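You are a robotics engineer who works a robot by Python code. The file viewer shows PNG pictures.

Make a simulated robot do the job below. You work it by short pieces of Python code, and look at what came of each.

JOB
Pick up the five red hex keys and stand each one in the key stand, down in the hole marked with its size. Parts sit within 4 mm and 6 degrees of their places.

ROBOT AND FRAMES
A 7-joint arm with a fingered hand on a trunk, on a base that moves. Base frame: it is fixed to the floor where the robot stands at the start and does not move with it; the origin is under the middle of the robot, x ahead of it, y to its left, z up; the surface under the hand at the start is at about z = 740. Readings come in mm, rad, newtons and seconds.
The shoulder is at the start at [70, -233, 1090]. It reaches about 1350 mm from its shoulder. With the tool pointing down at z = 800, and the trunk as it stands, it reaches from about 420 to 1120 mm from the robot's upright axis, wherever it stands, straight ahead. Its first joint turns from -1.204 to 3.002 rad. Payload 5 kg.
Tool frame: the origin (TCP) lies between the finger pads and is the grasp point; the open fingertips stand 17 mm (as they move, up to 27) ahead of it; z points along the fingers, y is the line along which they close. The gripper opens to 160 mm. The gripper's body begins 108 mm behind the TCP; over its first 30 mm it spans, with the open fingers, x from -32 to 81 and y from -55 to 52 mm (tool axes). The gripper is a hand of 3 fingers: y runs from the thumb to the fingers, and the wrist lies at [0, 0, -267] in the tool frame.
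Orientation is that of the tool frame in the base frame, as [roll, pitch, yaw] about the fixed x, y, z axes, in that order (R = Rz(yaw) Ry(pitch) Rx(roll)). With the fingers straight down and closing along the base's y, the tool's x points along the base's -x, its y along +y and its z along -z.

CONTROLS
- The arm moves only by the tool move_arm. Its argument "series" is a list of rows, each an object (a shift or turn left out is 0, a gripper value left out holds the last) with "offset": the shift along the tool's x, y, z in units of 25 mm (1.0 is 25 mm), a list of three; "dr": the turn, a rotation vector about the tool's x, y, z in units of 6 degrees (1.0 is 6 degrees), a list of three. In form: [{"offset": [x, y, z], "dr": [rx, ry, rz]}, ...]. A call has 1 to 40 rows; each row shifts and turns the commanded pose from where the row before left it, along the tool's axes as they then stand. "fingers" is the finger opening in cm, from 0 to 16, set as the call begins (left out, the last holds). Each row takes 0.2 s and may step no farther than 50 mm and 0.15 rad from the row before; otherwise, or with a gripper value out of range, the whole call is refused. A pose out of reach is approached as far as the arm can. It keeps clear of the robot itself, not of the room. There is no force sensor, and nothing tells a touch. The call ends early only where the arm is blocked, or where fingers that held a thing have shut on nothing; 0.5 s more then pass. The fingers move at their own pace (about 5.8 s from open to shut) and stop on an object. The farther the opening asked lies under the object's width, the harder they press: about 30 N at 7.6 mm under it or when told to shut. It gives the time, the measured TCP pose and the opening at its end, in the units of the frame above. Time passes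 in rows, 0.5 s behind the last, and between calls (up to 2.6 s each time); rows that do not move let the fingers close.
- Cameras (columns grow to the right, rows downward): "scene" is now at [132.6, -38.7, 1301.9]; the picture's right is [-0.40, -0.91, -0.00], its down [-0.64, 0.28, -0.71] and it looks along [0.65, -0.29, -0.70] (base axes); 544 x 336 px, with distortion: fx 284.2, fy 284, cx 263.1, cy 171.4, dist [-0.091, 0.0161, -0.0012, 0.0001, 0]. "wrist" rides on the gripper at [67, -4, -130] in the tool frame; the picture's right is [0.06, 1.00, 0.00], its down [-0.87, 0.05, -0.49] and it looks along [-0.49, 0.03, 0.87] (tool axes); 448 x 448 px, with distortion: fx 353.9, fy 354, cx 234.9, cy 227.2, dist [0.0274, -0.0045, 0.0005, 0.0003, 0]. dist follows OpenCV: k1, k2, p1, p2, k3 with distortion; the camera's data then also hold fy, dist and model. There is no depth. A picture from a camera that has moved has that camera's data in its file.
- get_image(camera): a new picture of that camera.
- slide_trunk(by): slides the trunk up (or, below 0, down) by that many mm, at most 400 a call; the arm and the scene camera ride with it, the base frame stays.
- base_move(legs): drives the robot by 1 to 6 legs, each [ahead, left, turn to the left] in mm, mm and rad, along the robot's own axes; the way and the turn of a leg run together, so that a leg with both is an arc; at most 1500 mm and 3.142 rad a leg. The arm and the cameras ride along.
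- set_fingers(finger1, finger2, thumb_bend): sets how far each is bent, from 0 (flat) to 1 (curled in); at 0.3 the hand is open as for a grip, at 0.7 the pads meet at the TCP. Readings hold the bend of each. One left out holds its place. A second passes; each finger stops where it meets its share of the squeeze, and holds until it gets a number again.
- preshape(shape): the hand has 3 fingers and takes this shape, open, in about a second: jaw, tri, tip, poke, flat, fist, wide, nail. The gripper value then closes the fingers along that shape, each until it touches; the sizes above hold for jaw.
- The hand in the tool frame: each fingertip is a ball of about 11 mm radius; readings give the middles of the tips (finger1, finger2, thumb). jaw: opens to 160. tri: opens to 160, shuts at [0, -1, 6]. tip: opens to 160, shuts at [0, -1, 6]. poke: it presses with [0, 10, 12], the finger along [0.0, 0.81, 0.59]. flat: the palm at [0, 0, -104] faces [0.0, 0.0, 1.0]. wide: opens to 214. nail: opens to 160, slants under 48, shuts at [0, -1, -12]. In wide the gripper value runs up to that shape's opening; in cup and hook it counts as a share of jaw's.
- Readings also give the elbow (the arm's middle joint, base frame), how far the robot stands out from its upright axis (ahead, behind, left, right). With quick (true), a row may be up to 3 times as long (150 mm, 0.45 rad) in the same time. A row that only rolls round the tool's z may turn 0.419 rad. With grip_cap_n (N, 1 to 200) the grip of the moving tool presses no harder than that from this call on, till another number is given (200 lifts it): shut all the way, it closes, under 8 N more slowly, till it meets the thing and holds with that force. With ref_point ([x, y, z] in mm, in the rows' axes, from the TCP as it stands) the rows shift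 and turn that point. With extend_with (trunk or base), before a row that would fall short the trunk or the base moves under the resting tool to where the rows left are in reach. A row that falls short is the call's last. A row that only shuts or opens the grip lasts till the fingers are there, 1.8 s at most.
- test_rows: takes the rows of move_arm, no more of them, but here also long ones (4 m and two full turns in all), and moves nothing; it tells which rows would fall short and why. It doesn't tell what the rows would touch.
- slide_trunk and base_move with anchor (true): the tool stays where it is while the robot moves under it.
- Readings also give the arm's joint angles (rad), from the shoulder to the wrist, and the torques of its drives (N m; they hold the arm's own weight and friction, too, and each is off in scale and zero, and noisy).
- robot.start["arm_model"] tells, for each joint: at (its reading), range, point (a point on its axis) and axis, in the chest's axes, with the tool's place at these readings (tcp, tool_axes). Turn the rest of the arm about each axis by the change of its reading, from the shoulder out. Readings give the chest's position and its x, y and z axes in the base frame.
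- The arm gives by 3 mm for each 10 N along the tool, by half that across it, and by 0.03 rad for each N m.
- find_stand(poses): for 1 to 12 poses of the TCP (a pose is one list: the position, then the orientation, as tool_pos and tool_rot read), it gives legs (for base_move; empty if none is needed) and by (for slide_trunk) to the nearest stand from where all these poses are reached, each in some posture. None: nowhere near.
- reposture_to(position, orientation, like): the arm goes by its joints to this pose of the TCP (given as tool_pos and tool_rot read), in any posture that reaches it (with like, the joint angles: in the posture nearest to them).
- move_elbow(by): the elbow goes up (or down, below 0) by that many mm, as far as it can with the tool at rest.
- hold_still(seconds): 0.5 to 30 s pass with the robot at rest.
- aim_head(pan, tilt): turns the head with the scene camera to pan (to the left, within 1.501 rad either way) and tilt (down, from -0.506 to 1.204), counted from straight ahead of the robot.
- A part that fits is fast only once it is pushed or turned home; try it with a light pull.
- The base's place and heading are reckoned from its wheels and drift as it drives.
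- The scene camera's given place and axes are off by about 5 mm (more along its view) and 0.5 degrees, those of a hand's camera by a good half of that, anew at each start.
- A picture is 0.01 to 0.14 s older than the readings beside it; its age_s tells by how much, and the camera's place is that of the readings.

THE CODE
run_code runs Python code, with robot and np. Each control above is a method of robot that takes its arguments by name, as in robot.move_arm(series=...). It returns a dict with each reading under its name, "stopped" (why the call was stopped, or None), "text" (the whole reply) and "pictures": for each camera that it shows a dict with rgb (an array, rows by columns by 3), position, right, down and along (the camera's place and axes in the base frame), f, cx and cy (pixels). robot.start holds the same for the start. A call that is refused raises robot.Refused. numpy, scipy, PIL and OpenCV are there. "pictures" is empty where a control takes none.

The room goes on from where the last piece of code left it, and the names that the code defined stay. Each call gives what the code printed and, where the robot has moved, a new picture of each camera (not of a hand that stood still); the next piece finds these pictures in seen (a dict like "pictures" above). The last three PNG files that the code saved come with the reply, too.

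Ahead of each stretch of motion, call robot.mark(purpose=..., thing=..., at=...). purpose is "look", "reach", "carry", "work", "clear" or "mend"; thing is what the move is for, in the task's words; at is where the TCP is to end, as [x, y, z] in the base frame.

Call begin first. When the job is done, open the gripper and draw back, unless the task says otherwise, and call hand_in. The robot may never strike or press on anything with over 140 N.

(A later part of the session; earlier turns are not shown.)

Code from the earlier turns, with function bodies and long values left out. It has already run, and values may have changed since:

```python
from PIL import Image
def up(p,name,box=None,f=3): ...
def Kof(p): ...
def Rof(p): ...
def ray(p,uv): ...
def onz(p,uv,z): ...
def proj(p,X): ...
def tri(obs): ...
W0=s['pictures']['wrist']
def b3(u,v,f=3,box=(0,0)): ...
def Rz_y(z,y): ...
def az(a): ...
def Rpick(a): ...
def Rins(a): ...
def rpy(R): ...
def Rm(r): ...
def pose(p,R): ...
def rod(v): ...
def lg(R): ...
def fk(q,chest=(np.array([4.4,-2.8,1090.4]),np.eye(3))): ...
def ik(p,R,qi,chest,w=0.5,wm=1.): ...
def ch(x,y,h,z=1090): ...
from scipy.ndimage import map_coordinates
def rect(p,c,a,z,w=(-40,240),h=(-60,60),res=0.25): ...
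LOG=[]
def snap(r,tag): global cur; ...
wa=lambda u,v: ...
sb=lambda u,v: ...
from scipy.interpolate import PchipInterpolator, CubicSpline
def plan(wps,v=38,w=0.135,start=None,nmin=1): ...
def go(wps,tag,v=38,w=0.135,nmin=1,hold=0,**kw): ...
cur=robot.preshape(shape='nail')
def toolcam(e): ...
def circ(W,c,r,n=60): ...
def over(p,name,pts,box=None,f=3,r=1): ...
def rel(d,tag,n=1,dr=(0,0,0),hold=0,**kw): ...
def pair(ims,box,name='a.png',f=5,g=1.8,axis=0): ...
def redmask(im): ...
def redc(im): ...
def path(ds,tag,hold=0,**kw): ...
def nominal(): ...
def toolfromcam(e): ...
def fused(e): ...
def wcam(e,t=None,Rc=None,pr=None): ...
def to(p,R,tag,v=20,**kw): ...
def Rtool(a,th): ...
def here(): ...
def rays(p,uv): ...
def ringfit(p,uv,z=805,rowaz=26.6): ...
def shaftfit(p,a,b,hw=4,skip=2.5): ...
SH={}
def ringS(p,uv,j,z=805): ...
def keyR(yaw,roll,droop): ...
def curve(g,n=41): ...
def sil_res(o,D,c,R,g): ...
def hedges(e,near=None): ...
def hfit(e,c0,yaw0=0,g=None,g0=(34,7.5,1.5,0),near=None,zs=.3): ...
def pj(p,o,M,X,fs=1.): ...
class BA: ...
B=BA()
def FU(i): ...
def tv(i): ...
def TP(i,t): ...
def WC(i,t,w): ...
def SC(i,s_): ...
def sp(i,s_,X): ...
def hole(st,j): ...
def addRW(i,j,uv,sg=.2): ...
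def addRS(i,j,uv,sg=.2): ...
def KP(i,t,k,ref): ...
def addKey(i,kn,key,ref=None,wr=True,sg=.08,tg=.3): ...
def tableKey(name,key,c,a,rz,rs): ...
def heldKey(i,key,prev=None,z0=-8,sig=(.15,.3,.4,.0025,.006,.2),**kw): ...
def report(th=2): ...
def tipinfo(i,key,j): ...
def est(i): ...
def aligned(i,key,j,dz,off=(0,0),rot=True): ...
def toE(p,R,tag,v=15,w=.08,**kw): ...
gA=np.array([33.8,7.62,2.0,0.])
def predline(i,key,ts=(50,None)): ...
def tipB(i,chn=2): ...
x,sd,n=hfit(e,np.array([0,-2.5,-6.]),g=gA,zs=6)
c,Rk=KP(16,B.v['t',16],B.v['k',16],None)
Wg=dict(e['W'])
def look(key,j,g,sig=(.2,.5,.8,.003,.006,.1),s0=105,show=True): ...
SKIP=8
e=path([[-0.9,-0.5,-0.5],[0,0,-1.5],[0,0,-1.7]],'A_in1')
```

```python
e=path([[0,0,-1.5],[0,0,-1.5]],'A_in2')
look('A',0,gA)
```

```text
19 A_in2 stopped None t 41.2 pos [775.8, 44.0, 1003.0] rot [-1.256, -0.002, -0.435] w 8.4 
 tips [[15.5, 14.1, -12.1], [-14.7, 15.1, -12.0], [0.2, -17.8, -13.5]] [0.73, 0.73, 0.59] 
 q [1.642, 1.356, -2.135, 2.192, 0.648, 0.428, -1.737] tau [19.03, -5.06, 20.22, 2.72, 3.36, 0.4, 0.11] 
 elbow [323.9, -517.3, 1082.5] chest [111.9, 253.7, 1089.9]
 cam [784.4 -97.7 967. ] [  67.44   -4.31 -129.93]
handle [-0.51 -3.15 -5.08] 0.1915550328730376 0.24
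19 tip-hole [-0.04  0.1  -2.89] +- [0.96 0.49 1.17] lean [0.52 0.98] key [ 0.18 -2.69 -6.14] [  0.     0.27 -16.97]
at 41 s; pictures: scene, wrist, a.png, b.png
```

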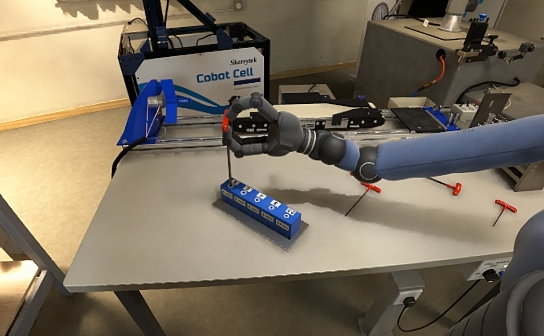

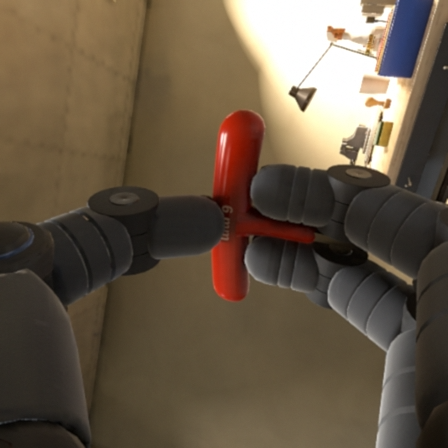

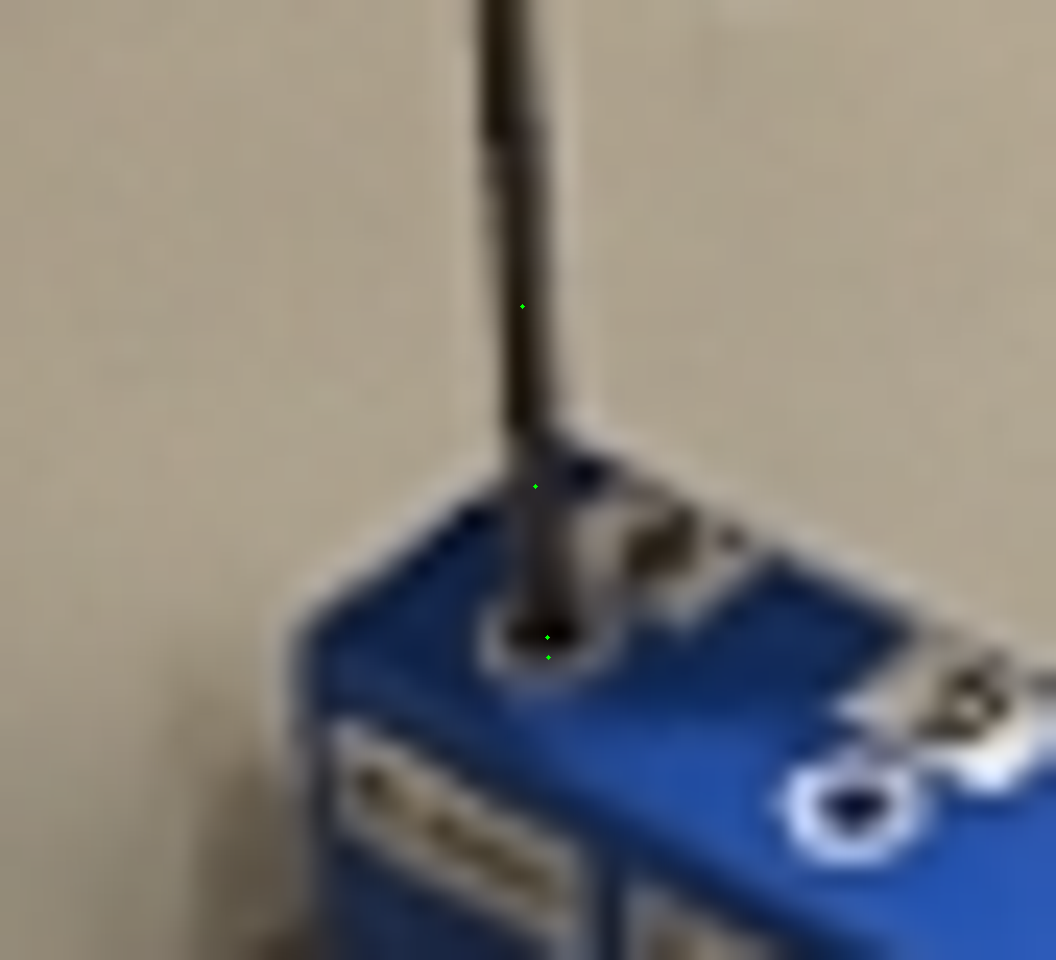

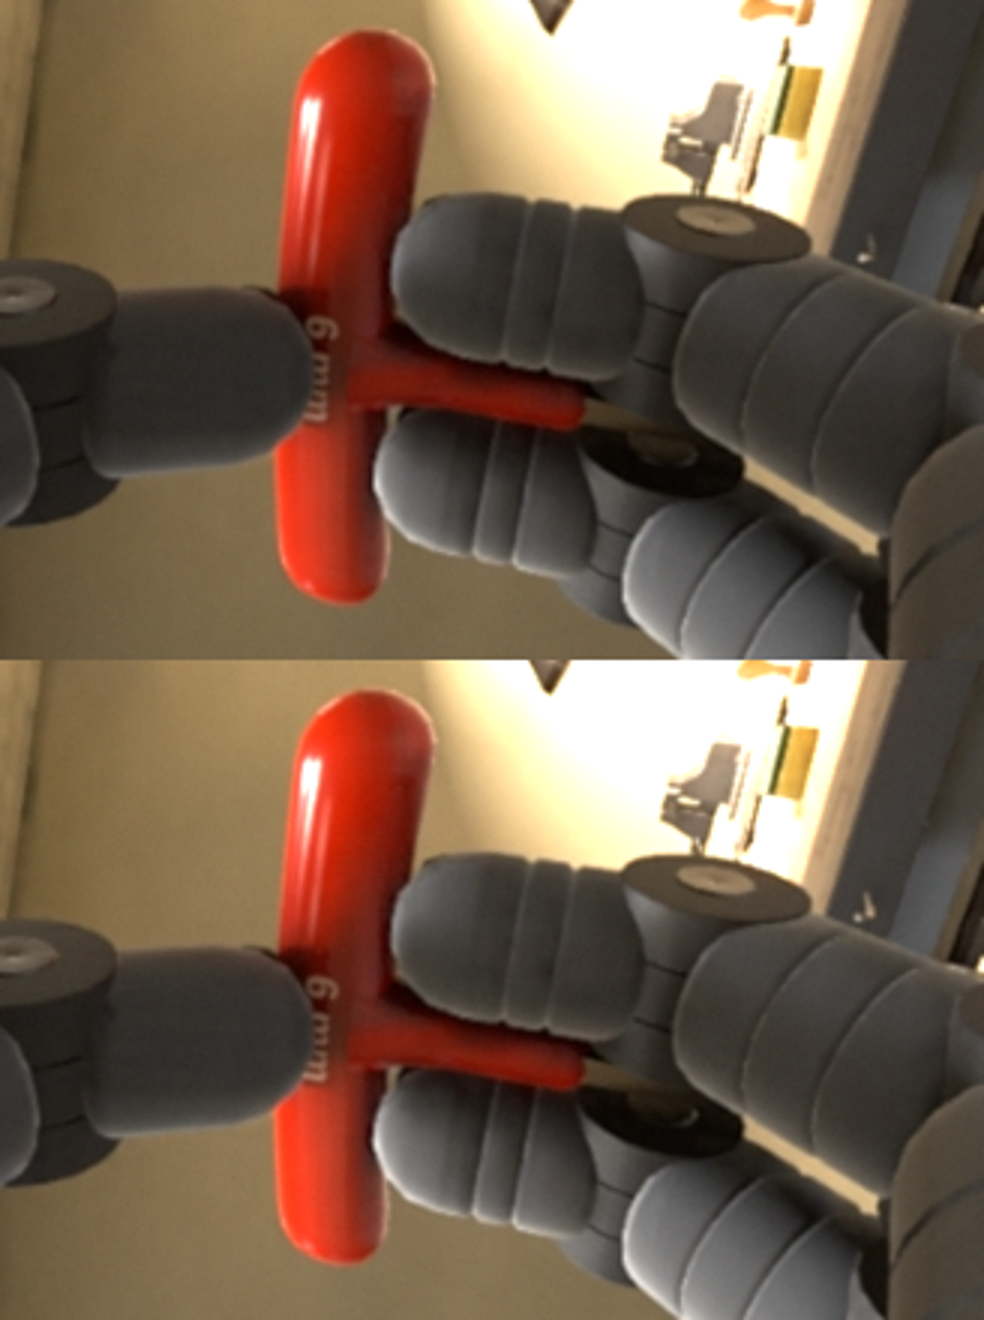

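```python
e=toE(*aligned(19,'A',0,-9),'A_in3',v=6)
SKIP=10;r=look('A',0,gA,s0=100,show=False)
if r[2]<-7 and e['r']['joint torques'][4]>2.9:
    e=path([[0,0,-5],[0,0,-8],[0,0,-8],[0,0,-6],[0,0,-3]],'A_in4');SKIP=19;r=look('A',0,gA,s0=80)
```

```text
20 A_in3 stopped None t 42.2 pos [776.4, 45.6, 997.1] rot [-1.268, 0.001, -0.434] w 8.4 
 tips [[15.5, 14.1, -12.1], [-14.7, 15.1, -12.0], [0.2, -17.8, -13.5]] [0.73, 0.73, 0.59] 
 q [1.639, 1.353, -2.135, 2.192, 0.635, 0.422, -1.744] tau [19.72, -4.36, 20.48, 2.51, 3.24, 0.52, 0.28] 
 elbow [326.4, -516.3, 1080.2] chest [111.8, 253.7, 1089.9]
 fused [776.44  45.96 996.58] err [-1.73 -1.07 -0.19] [ 7.13 -1.48 -0.02]
handle [-0.52 -3.16 -5.04] 0.040659967418080596 0.25
20 tip-hole [-0.62  1.74 -9.2 ] +- [1.13 1.16 1.17] lean [0.31 0.8 ] key [ 0.19 -2.71 -6.1 ] [ -0.03   0.26 -16.53]
21 A_in4 stopped None t 43.5 pos [776.5, 46.9, 966.0] rot [-1.267, 0.002, -0.436] w 8.7 
 tips [[15.5, 14.1, -12.1], [-14.7, 15.1, -12.0], [0.2, -17.8, -13.5]] [0.73, 0.73, 0.59] 
 q [1.583, 1.33, -2.143, 2.169, 0.675, 0.442, -1.777] tau [20.61, -3.36, 19.76, 2.89, 3.08, 0.43, 0.26] 
 elbow [338.5, -512.6, 1071.2] chest [111.9, 253.7, 1089.9]
 cam [783.5 -93.9 931.5] [  65.88   -4.5  -129.24]
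handle [-0.49 -3.22 -5.07] 0.2106810704081062 0.24
21 tip-hole [ -2.02   0.89 -39.82] +- [0.96 0.49 1.17] lean [-0.08  0.17] key [ 0.21 -2.74 -6.12] [  0.05   0.25 -17.27]
at 44 s; pictures: scene, wrist, a.png, b.png
```

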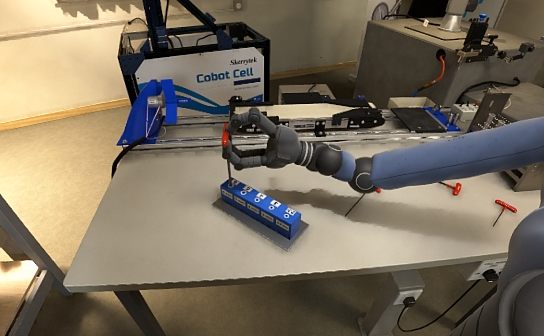

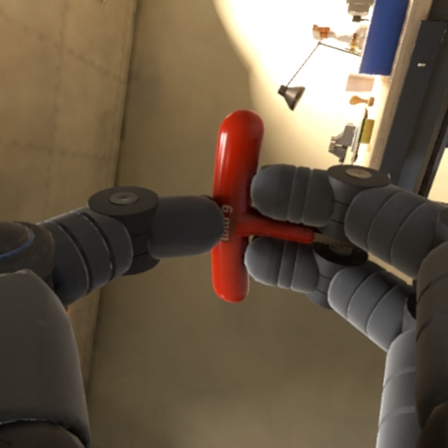

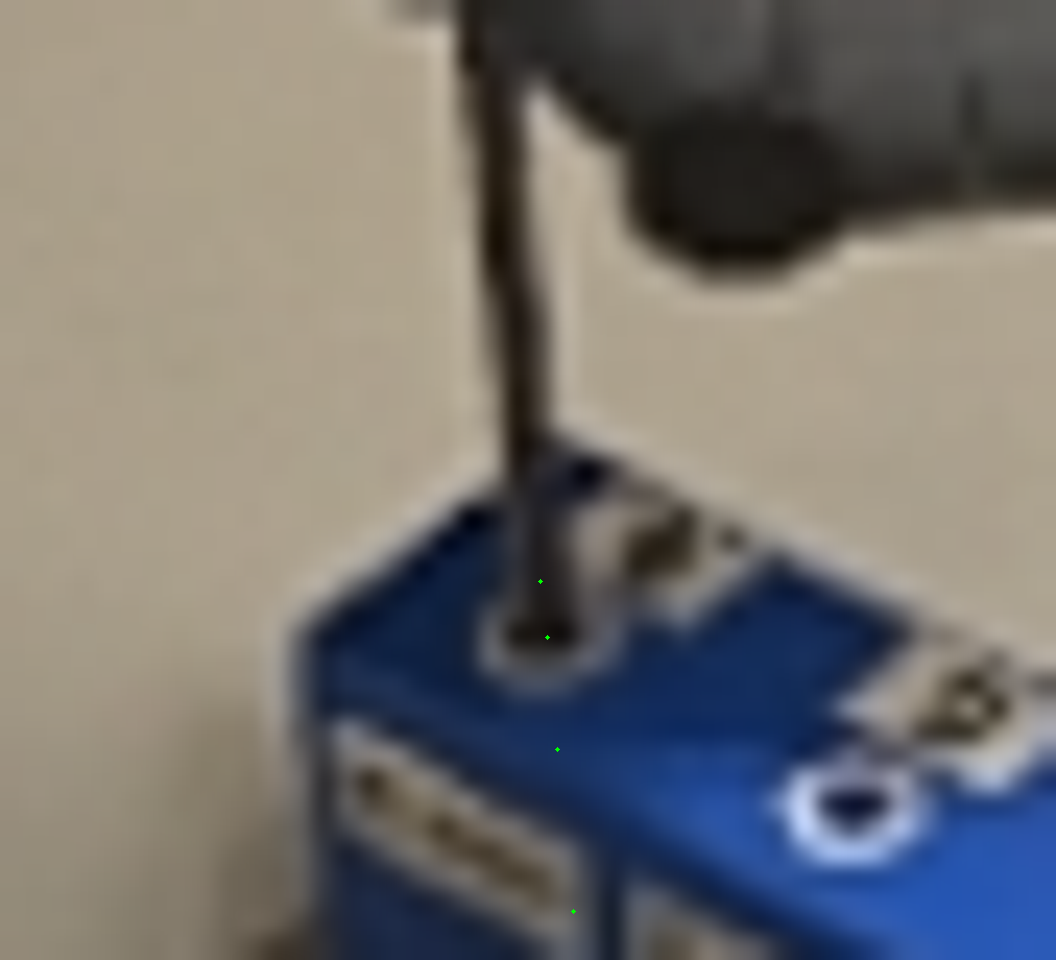

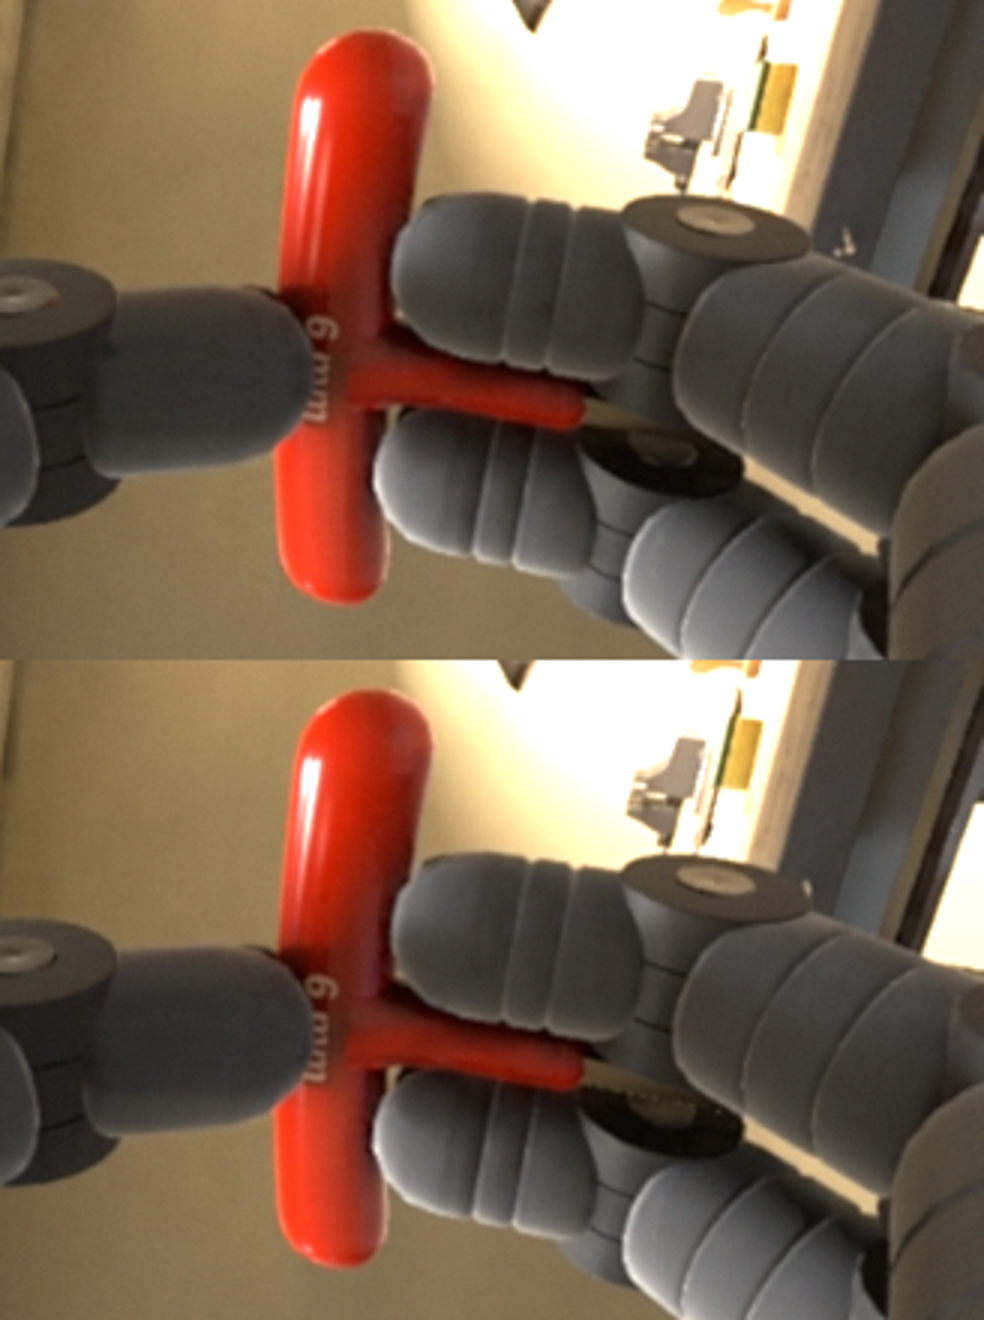

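```python
def hy(e,g,k): return hfit(e,k[:3].copy(),g=g,zs=6)[0]
k21=B.v['k',21];y0=LOG[21]['hx'][1];z21=est(21)[0][2]
for n in range(6):
    e=path([[0.4 if n<3 else 0,0,-4.5]],'A_in5');x=hy(e,gA,k21);print('depth',39.8+z21-fused(e)[0][2],'hy',x[:3])
    if x[1]<y0-.4 or e['r']['joint torques'][4]<2.5:break
pair([LOG[21]['W'],e['W']],(120,100,448,320),'b.png',f=3,g=1.4)
```

```text
22 A_in5 stopped None t 44.1 pos [777.2, 47.5, 962.1] rot [-1.27, -0.001, -0.436] w 8.7 
 tips [[15.5, 14.1, -12.1], [-14.7, 15.1, -12.0], [0.2, -17.8, -13.5]] [0.73, 0.73, 0.59] 
 q [1.574, 1.326, -2.143, 2.164, 0.681, 0.445, -1.78] tau [20.27, -2.46, 20.2, 2.97, 3.19, 0.46, 0.21] 
 elbow [341.1, -511.2, 1069.3] chest [112.0, 253.7, 1089.9]
 cam [784.1 -94.4 926.8] [  66.15   -3.47 -130.55]
depth 44.09606417759892 hy [-0.56 -3.22 -4.8 ]
23 A_in5 stopped None t 44.8 pos [777.7, 46.4, 956.6] rot [-1.27, -0.001, -0.436] w 8.7 
 tips [[15.5, 14.1, -12.1], [-14.7, 15.1, -12.0], [0.2, -17.8, -13.5]] [0.73, 0.73, 0.59] 
 q [1.566, 1.323, -2.145, 2.159, 0.686, 0.447, -1.784] tau [20.09, -1.94, 19.72, 3.19, 3.15, 0.63, 0.28] 
 elbow [341.7, -513.8, 1068.9] chest [112.0, 253.7, 1089.9]
 cam [786.3 -93.9 921.8] [  67.01   -3.3  -128.33]
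depth 49.33627767298094 hy [-0.54 -3.21 -4.87]
24 A_in5 stopped None t 45.5 pos [777.3, 46.7, 953.9] rot [-1.266, -0.003, -0.434] w 8.6 
 tips [[15.5, 14.1, -12.1], [-16.3, 13.8, -12.3], [-0.2, -17.1, -12.7]] [0.73, 0.73, 0.58] 
 q [1.559, 1.319, -2.145, 2.154, 0.693, 0.45, -1.785] tau [18.01, -1.52, 17.8, 1.65, 1.86, 0.24, 0.21] 
 elbow [342.2, -508.0, 1069.6] chest [111.6, 253.8, 1090.0]
 cam [785.5 -95.4 919.9] [  67.09   -5.03 -129.96]
depth 51.683685055193905 hy [-0.4  -3.8  -4.81]
at 45 s; pictures: scene, wrist, b.png
```

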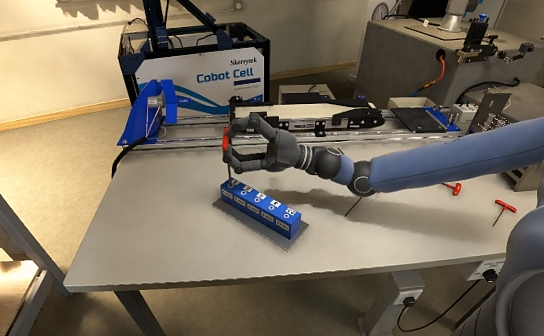

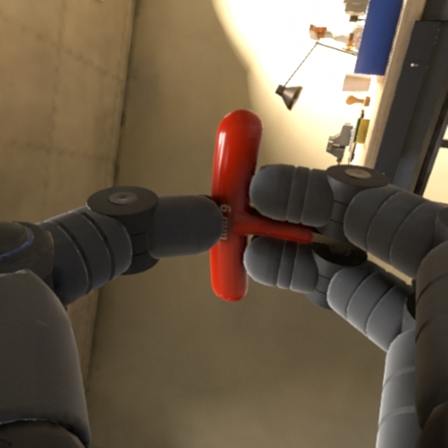

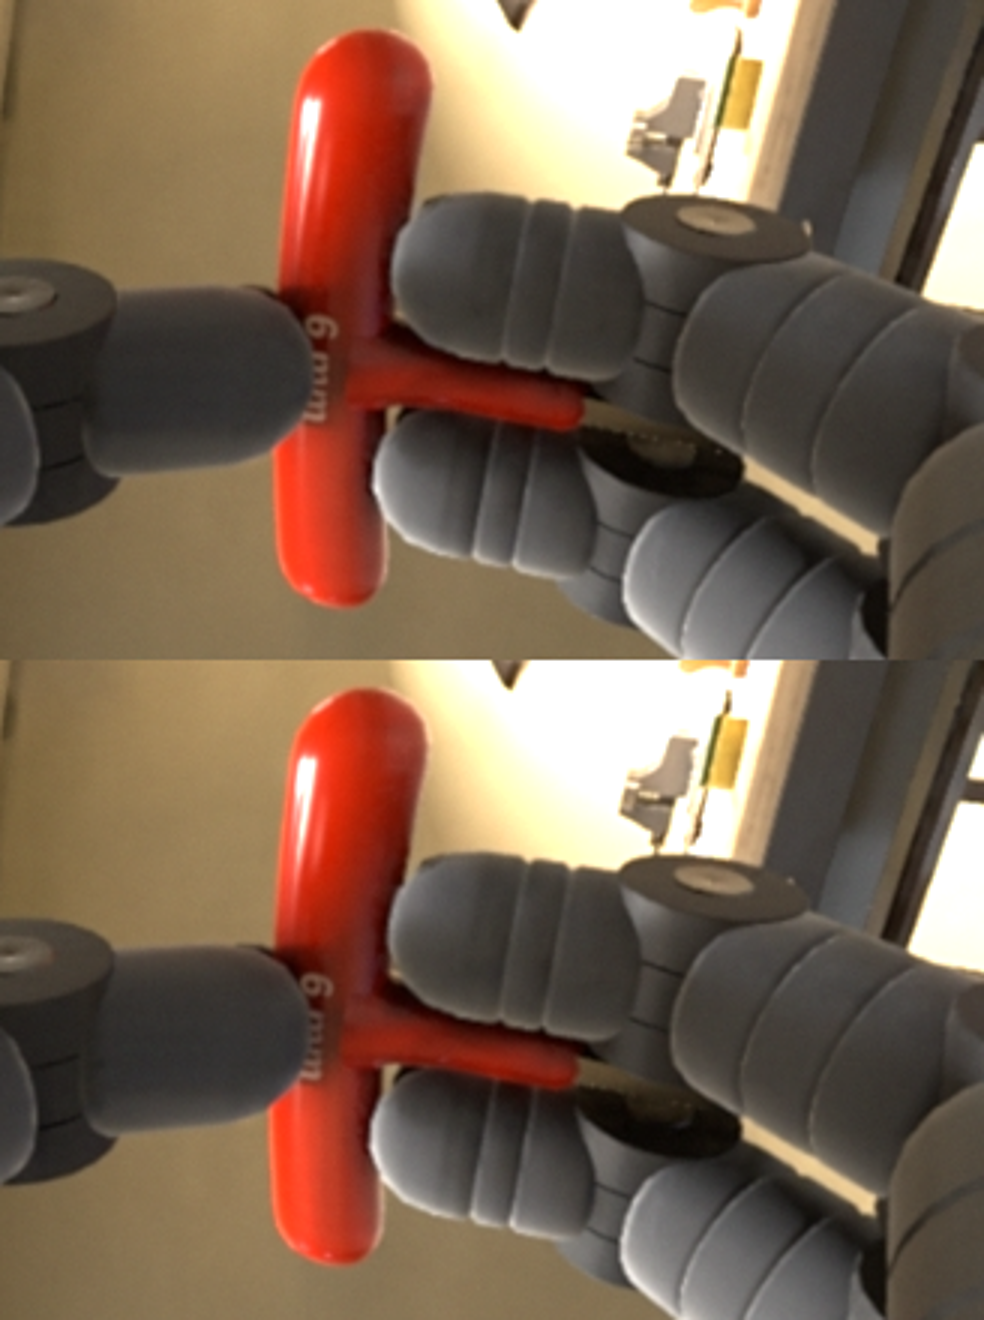

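```python
def inhole(i,key,j,sg=.6):
    def f(t,k,st):
        c,R=KP(i,t,k,None);h=hole(st,j);return ((c+R[:,1]*(h[2]-2-c[2])/R[2,1])-h)[:2]/sg
    B.F['in',i]=([('t',i),('k',i),'st'],f)
inhole(19,'A',0);inhole(21,'A',0);B.solve(3);print(B.v['st'],B.v['w'])
def scam(i):
    S=dict(LOG[i]['S']);o,M=SC(i,B.v['s']);S['position']=o;S['right'],S['down'],S['along']=M.T;return S
def wcamB(i):
    tv(i);W=dict(LOG[i]['W']);o,M=WC(i,B.v['t',i],B.v['w']);W['position']=o;W['right'],W['down'],W['along']=M.T;return W
S=scam(14);KK={}
for k,h,t in [('B',(360.5,172.5),(337.5,148)),('C',(371.5,187),(345.5,216)),('D',(457.5,189.5),(395.5,165.3)),('E',(505.5,206),(492,226.5))]:
    Hc=onz(S,h,745.5);T=onz(S,t,741);a=np.degrees(np.arctan2(*(T-Hc)[1::-1]));KK[k]=(Hc,a);print(k,Hc,a,np.linalg.norm(T-Hc))
Image.fromarray(np.vstack([rect(S,c,a,745,w=(-110,220),res=.35) for c,a in KK.values()])).save('a.png')
def planAT(wps,a0,th0,v=42,w=.14,start=None,Rend=None):
    p0,R0=start or here();Q=np.array([np.r_[p0,a0,th0]]+[np.r_[p,a,t] for p,a,t in wps],float)
    d=np.sqrt((np.linalg.norm(np.diff(Q[:,:3],axis=0),axis=1)/v)**2+(np.radians(np.linalg.norm(np.diff(Q[:,3:],axis=0),axis=1))/w)**2);t=np.r_[0,np.cumsum(d)];F=PchipInterpolator(t,Q)
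    r0=lg(Rtool(a0,th0).T@R0);assert np.linalg.norm(r0)<.06,r0
    def at(x):q=F(x);return q[:3],Rtool(q[3],q[4])@rod(r0*(1-x/t[-1]))
    tt=np.linspace(0,t[-1],300);PP=[at(x) for x in tt]
    c=np.r_[0,np.cumsum([max(np.linalg.norm(b[0]-a[0])/v,np.linalg.norm(lg(a[1].T@b[1]))/w)+1e-9 for a,b in zip(PP,PP[1:])])];n=1
    while True:
        i=np.arange(n);s_=np.minimum(1,np.minimum(i+1,n-i)/3.)
        if s_.sum()>=c[-1]:break
        n+=1
    poses=[(p0,R0)]+[at(x) for x in np.interp(np.cumsum(s_)/s_.sum()*c[-1],c,tt)]
    return [{'offset':[float(x) for x in a[1].T@(b[0]-a[0])/25],'dr':[float(x) for x in np.degrees(lg(a[1].T@b[1]))/6]} for a,b in zip(poses,poses[1:])],poses
def simq(poses,L=None,step=3):
    q=np.array(cur['joint angles']);c=(np.array(cur['chest position']),np.array(cur['chest axes']).T)
    for n,(p,R) in enumerate(poses):
        q,er=ik(p,R,q,c,w=3)
        if n%step==0 or n==len(poses)-1:P=fk(q,c)[2];print(n,p.round(),q,round(er,1),'wr',P[4].round(),'el',P[3].round(),'' if L is None else (p+R[:,1]*L).round())
p,R=here();pb=p-az(65)*45
rows,poses=planAT([(pb,65,-14),([690,-170,950],25,35),([590,-420,880],-70,80),(np.r_[KK['D'][0][:2],785],KK['D'][1]-180,90)],65,-17.5)
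print(len(rows),robot.test_rows(series=rows[:40])['text']);simq(poses)
```

```text
[775.44  40.9  806.54  26.32  43.87] [ 0.36 -0.8  -1.88 -0.   -0.   -0.  ]
B [ 712.57 -365.48  745.5 ] -9.293723989009825 147.22661330563068
C [ 645.5  -349.17  745.5 ] 110.34511255820206 148.4812163259722
D [ 514.79 -578.71  745.5 ] 23.788669488682164 193.5653683820467
E [ 400.73 -646.82  745.5 ] 102.53126885804684 109.87492766501964
36 every row is in reach
fingertips at the last pose, as now bent (base frame): [[521.0, -560.0, 798.0], [533.0, -588.0, 798.0], [499.0, -587.0, 799.0]]
0 [778.  46. 954.] [ 1.53  1.32 -2.12  2.14  0.69  0.46 -1.78] 0.0 wr [ 599. -243.  857.] el [ 342. -513. 1063.] 
3 [745. -28. 954.] [ 1.56  1.55 -2.01  2.19  0.38  0.54 -1.78] 0.0 wr [ 549. -317.  915.] el [ 220. -537. 1073.] 
6 [719. -95. 953.] [ 1.6   1.77 -1.76  2.32 -0.13  0.3  -1.76] 0.0 wr [ 474. -345. 1027.] el [  95. -533. 1080.] 
9 [ 700. -143.  951.] [ 1.62  1.83 -1.52  2.44 -0.56  0.02 -1.51] 0.0 wr [ 434. -318. 1120.] el [  65. -528. 1086.] 
12 [ 677. -204.  947.] [ 1.63  1.77 -1.29  2.49 -1.04 -0.12 -1.1 ] 0.0 wr [ 426. -282. 1194.] el [  97. -533. 1095.] 
15 [ 654. -263.  936.] [ 1.48  1.64 -1.04  2.46 -1.47 -0.13 -0.68] 0.2 wr [ 454. -253. 1236.] el [ 165. -539. 1109.] 
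18 [ 632. -318.  919.] [ 0.28  1.88 -0.07  2.38 -1.36 -0.04 -0.34] 0.0 wr [ 500. -255. 1249.] el [ 161. -512. 1261.] 
21 [ 611. -370.  900.] [ 0.15  2.04 -0.14  2.26 -1.27  0.1  -0.07] 0.0 wr [ 540. -291. 1244.] el [ 170. -480. 1341.] 
24 [ 589. -421.  879.] [ 0.12  2.1  -0.26  2.14 -1.21  0.2   0.19] 0.0 wr [ 559. -347. 1230.] el [ 174. -467. 1366.] 
27 [ 568. -469.  857.] [ 0.14  2.11 -0.39  2.04 -1.17  0.28  0.45] 0.0 wr [ 560. -409. 1210.] el [ 169. -465. 1369.] 
30 [ 547. -513.  832.] [ 0.18  2.1  -0.53  1.95 -1.11  0.33  0.74] 0.0 wr [ 546. -470. 1186.] el [ 156. -471. 1358.] 
33 [ 528. -554.  804.] [ 0.24  2.08 -0.66  1.89 -1.06  0.35  1.05] 0.0 wr [ 524. -520. 1159.] el [ 142. -478. 1343.] 
36 [ 515. -579.  785.] [ 0.26  2.07 -0.73  1.85 -1.03  0.35  1.28] 0.0 wr [ 511. -547. 1140.] el [ 137. -482. 1334.]
at 45 s; pictures: scene, wrist, a.png
```

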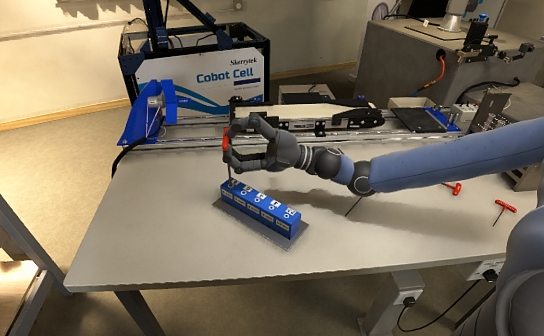

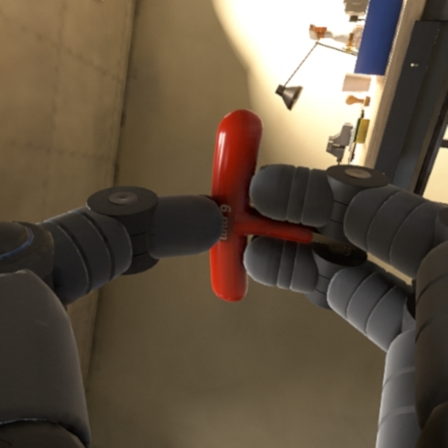

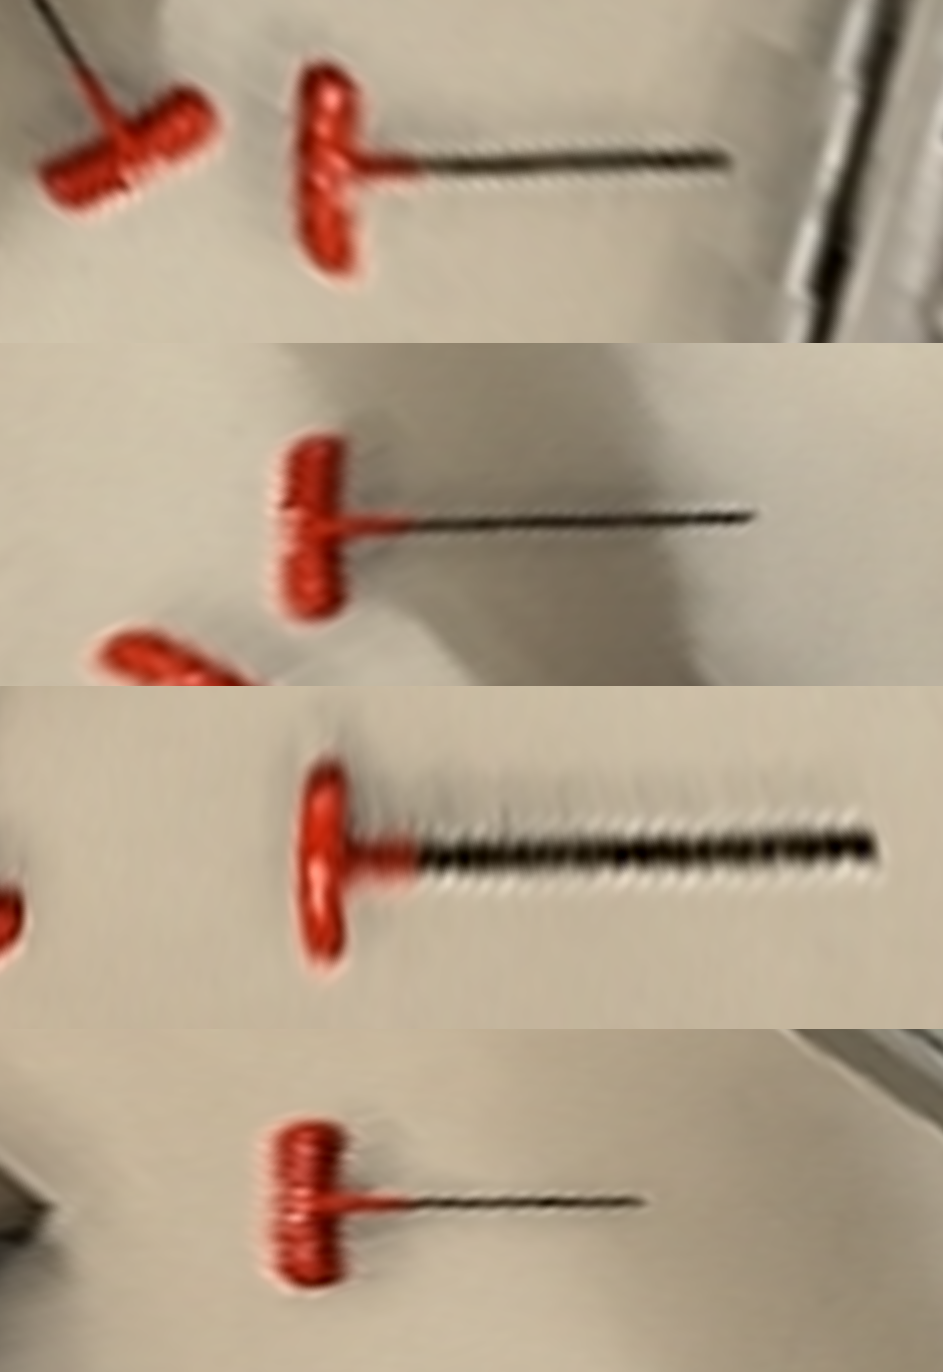

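```python
robot.mark(purpose='clear',thing='6 mm red hex key',at=[float(x) for x in pb])
b=-az(65)
e=path([[0,0,.3],[0,0,.3],b*2,b*8,b*16,b*20],'A_rel',fingers=2.5)
up(e['S'],'a.png',(190,90,310,220),9)
```

```text
25 A_rel stopped None t 48.1 pos [759.0, 4.8, 953.8] rot [-1.269, 0.0, -0.435] w 22.0 
 tips [[14.8, 23.1, -11.0], [-14.1, 23.5, -11.2], [0.3, -24.2, -12.7]] [0.69, 0.69, 0.54] 
 q [1.552, 1.407, -2.133, 2.155, 0.668, 0.531, -1.768] tau [16.64, -1.83, 19.63, 2.73, 2.82, 0.56, 0.27] 
 elbow [296.5, -523.0, 1069.2] chest [111.8, 253.6, 1089.9]
 cam [ 767.1 -135.   918. ] [  66.26   -2.49 -128.43]
at 48 s; pictures: scene, wrist, a.png
```

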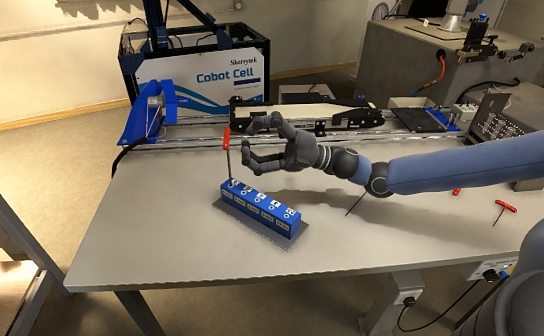

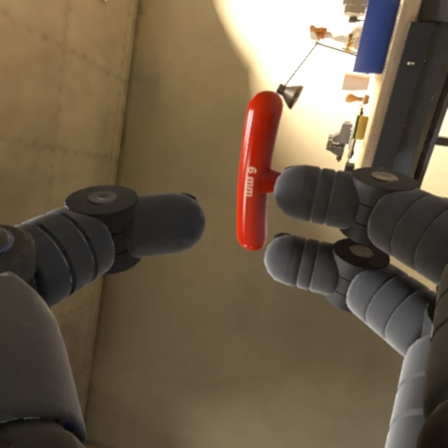

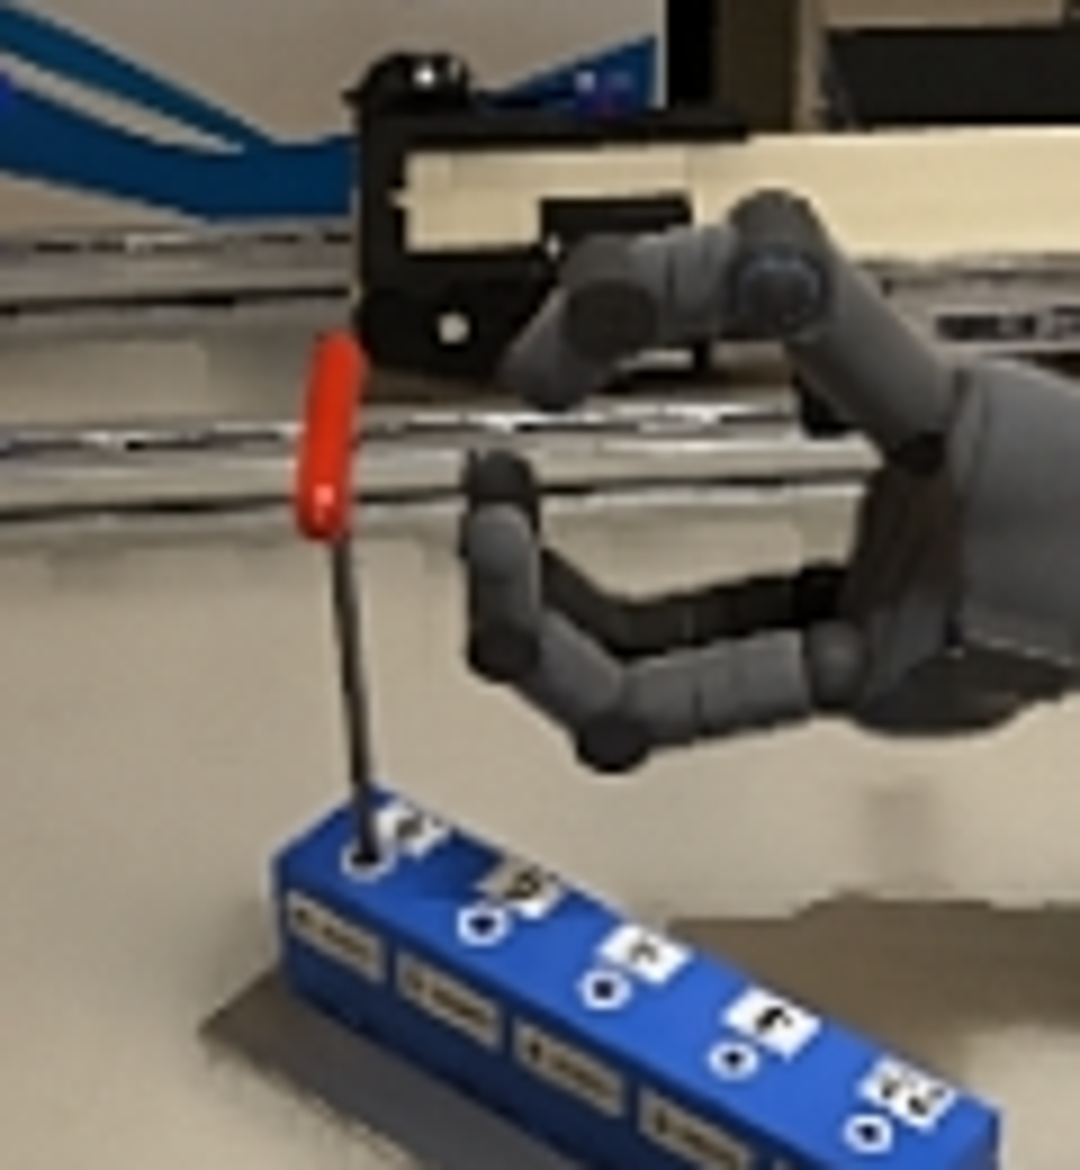

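```python
KK['D']=(KK['D'][0]+az(23.8)*3-az(113.8)*1,25.0);KK['B']=(KK['B'][0]+az(-9.3)*3+az(80.7)*1.5,-8.5);KK['C']=(KK['C'][0]-az(200.3)*4.5,111.6);KK['E']=(KK['E'][0]-az(192.5)*1.5-az(102.5)*2,102.8)
def run(rows,tag,**kw):
    t=robot.test_rows(series=rows)['text'];assert t.startswith('every row'),t
    return snap(robot.move_arm(series=rows,**kw),tag)
c,a=KK['D']
rows,poses=planAT([([735,-130,945],40,35),([660,-370,890],-35,86),(np.r_[c[:2],778],a-180,90)],65,-17.5)
simq(poses)
robot.mark(purpose='reach',thing='5 mm red hex key',at=[float(c[0]),float(c[1]),739])
e=run(rows,'D_hover',fingers=2.5)
up(e['W'],'a.png',f=3)
```

```text
0 [759.   6. 953.] [ 1.52  1.4  -2.11  2.14  0.67  0.54 -1.76] 0.0 wr [ 576. -278.  858.] el [ 297. -525. 1064.] 
3 [755. -28. 952.] [ 1.59  1.57 -1.96  2.22  0.23  0.44 -1.79] 0.0 wr [ 546. -314.  948.] el [ 207. -538. 1075.] 
6 [745. -82. 949.] [ 1.68  1.69 -1.71  2.3  -0.35  0.24 -1.7 ] 0.0 wr [ 513. -327. 1072.] el [ 143. -538. 1080.] 
9 [ 732. -145.  943.] [ 1.75  1.67 -1.51  2.34 -0.87  0.09 -1.44] 0.0 wr [ 503. -306. 1171.] el [ 156. -539. 1088.] 
12 [ 716. -208.  933.] [ 1.8   1.55 -1.41  2.31 -1.32  0.03 -1.13] 0.0 wr [ 528. -275. 1234.] el [ 218. -537. 1106.] 
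15 [ 697. -270.  919.] [ 2.73  1.4  -2.43  2.21 -1.47  0.1  -0.84] 0.1 wr [ 578. -267. 1260.] el [ 247. -526. 1190.] 
18 [ 676. -332.  902.] [ 2.71  1.28 -2.57  2.06 -1.47  0.19 -0.58] 31.5 wr [ 644. -291. 1246.] el [ 278. -509. 1242.] 
21 [ 651. -389.  883.] [ 2.62  1.3  -2.57  1.94 -1.47  0.19 -0.3 ] 71.7 wr [ 673. -344. 1210.] el [ 283. -514. 1219.] 
24 [ 624. -440.  863.] [ 2.57  1.36 -2.57  1.84 -1.47  0.15 -0.01] 101.0 wr [ 682. -404. 1172.] el [ 273. -522. 1187.] 
27 [ 596. -485.  841.] [ 2.52  1.41 -2.57  1.73 -1.47  0.13  0.27] 121.5 wr [ 680. -464. 1135.] el [ 260. -529. 1158.] 
30 [ 567. -525.  818.] [ 2.48  1.46 -2.57  1.64 -1.47  0.11  0.56] 135.4 wr [ 671. -521. 1100.] el [ 246. -533. 1134.] 
33 [ 538. -559.  794.] [ 2.45  1.5  -2.57  1.54 -1.47  0.09  0.87] 144.4 wr [ 655. -571. 1066.] el [ 234. -536. 1114.] 
36 [ 518. -578.  778.] [ 2.42  1.53 -2.57  1.49 -1.47  0.08  1.07] 148.2 wr [ 643. -602. 1045.] el [ 226. -537. 1103.] 
26 D_hover stopped None t 59.7 pos [516.1, -579.3, 780.3] rot [3.141, 0.001, 2.002] w 22.1 
 tips [[14.8, 23.1, -11.0], [-14.1, 23.5, -11.2], [0.3, -24.2, -12.7]] [0.69, 0.69, 0.54] 
 q [0.347, 2.023, -0.74, 1.847, -1.114, 0.305, 1.239] tau [4.17, 46.25, 19.05, -7.88, -0.33, 0.18, 0.21] 
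 elbow [123.4, -490.2, 1308.0] chest [109.4, 252.9, 1090.5]
at 60 s; pictures: scene, wrist, a.png
```

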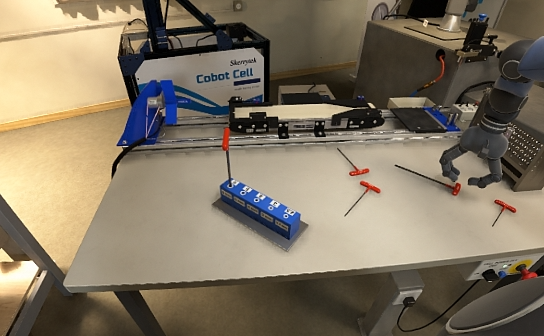

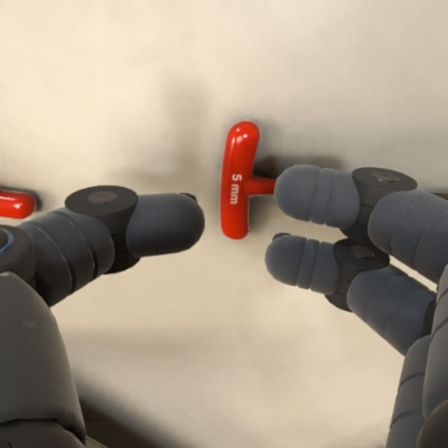

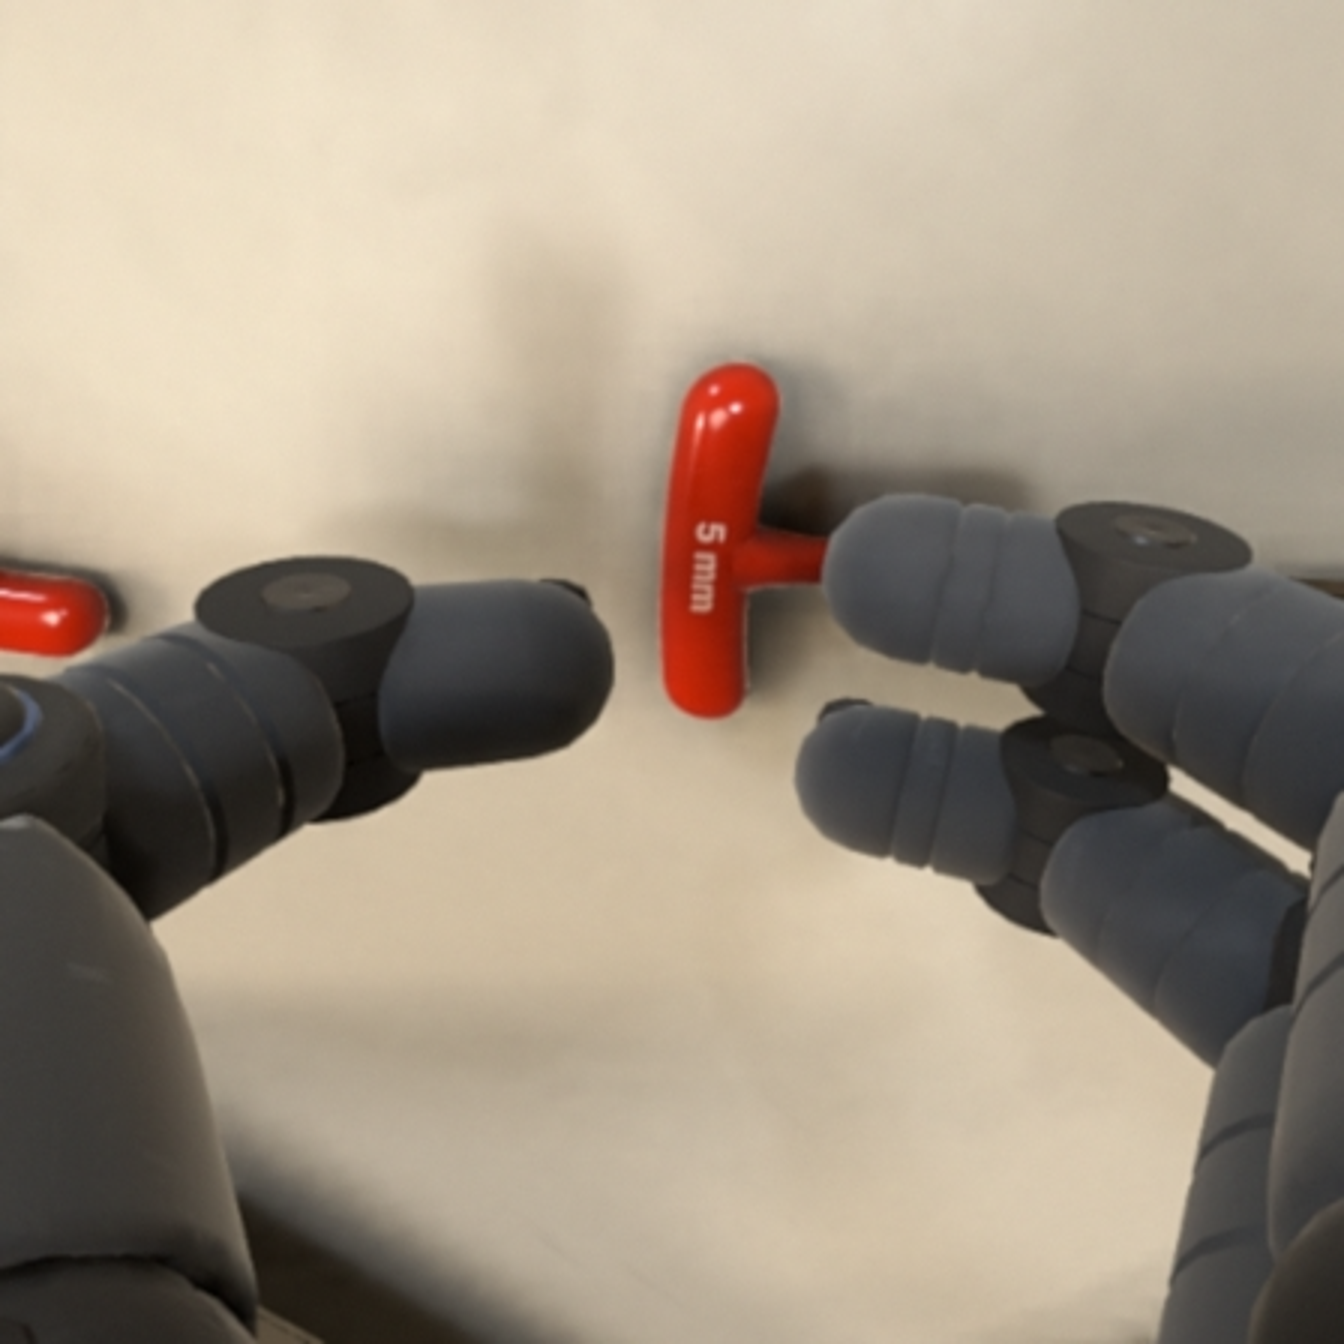

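```python
GG={}
def newKey(key,i,L,h,r,rs,scenes):
    c,a=KK[key];p,R=FU(i);x,sd,n=hfit(LOG[i],R.T@(np.r_[c[:2],739.3+r*.92]-p),g0=(h,r,2,0));print(x,np.degrees(x[3]),sd,n);GG[key]=x[5:].copy()
    B.var(('g',key),[L,x[5]+.3,.4],[5,.5,.3]);ref=tableKey(key+'t',key,c,a,r*.92,rs);REF[key]=ref
    B.F.pop(('sh',i),None);SH.pop(i,None);addKey(i,key+'t',key,ref)
    for j in scenes:
        S=scam(j);a_,b_,sd=shaftfit(LOG[j]['S'],proj(S,c+az(a)*50-[0,0,1]),proj(S,c+az(a)*L-[0,0,4]),hw=3.5)
        def f2(s_,k,g,j=j,a_=a_,b_=b_):
            c,R=KP(0,None,k,ref);u=sp(j,s_,[c+R[:,1]*50,c+R[:,1]*g[0]]);d=(u[1]-u[0])/np.linalg.norm(u[1]-u[0]);n_=np.array([-d[1],d[0]]);return np.r_[(u[0]-a_)@n_/.15,(u[1]-b_)@n_/.12,((u[1]-b_)@d+g[2])/.35]
        B.F['sht',key,j]=(['s',key+'t',('g',key)],f2)
    B.solve(3);report();c,R=KP(0,None,B.v[key+'t'],ref);a=np.degrees(np.arctan2(R[1,1],R[0,1]));print(c,a,B.v['g',key]);return c,a
REF={}
c,a=newKey('D',26,191,25,7,2.6,[12,14])
```

```text
[-2.68 -1.02 34.97  0.02  0.   23.72  7.26  1.67  0.01] 1.2756465810995767 0.18076206332393083 109
w [ 0.74 -0.84 -2.34 -0.87 -1.67 -3.31] [0. 0. 0. 0. 0. 0.]
s [ 1.61 -0.03  1.52 -2.34  6.22 -0.55  0.  ] [0. 0. 0. 0. 0. 0. 0.]
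st [775.51  40.63 806.65  26.4   43.94] [0. 0. 0. 0. 0.]
zt [739.28] [0.]
{}
[ 517.68 -581.64  745.71] 23.679410513713606 [194.11  24.04   0.44]
at 60 s; pictures: none, as the robot has not moved
```

```python
e=toE(np.r_[(c+az(a)*1.9)[:2],738.3],Rpick(a),'D_down',v=14)
up(e['W'],'a.png',(120,100,448,320),4)
```

```text
27 D_down stopped None t 61.2 pos [518.9, -581.7, 738.1] rot [3.137, 0.004, 1.989] w 22.4 
 tips [[15.5, 22.7, -11.7], [-14.1, 23.5, -11.2], [0.3, -24.2, -12.7]] [0.69, 0.69, 0.54] 
 q [0.34, 1.977, -0.777, 1.834, -1.075, 0.257, 1.257] tau [5.11, 46.8, 18.3, -7.13, -0.3, 0.16, 0.28] 
 elbow [133.2, -500.6, 1286.1] chest [109.4, 252.9, 1090.5]
 fused [ 519.23 -581.53  738.53] err [-0.19 -0.65  0.23] [-1.49 -5.54  4.79]
at 61 s; pictures: scene, wrist, a.png
```

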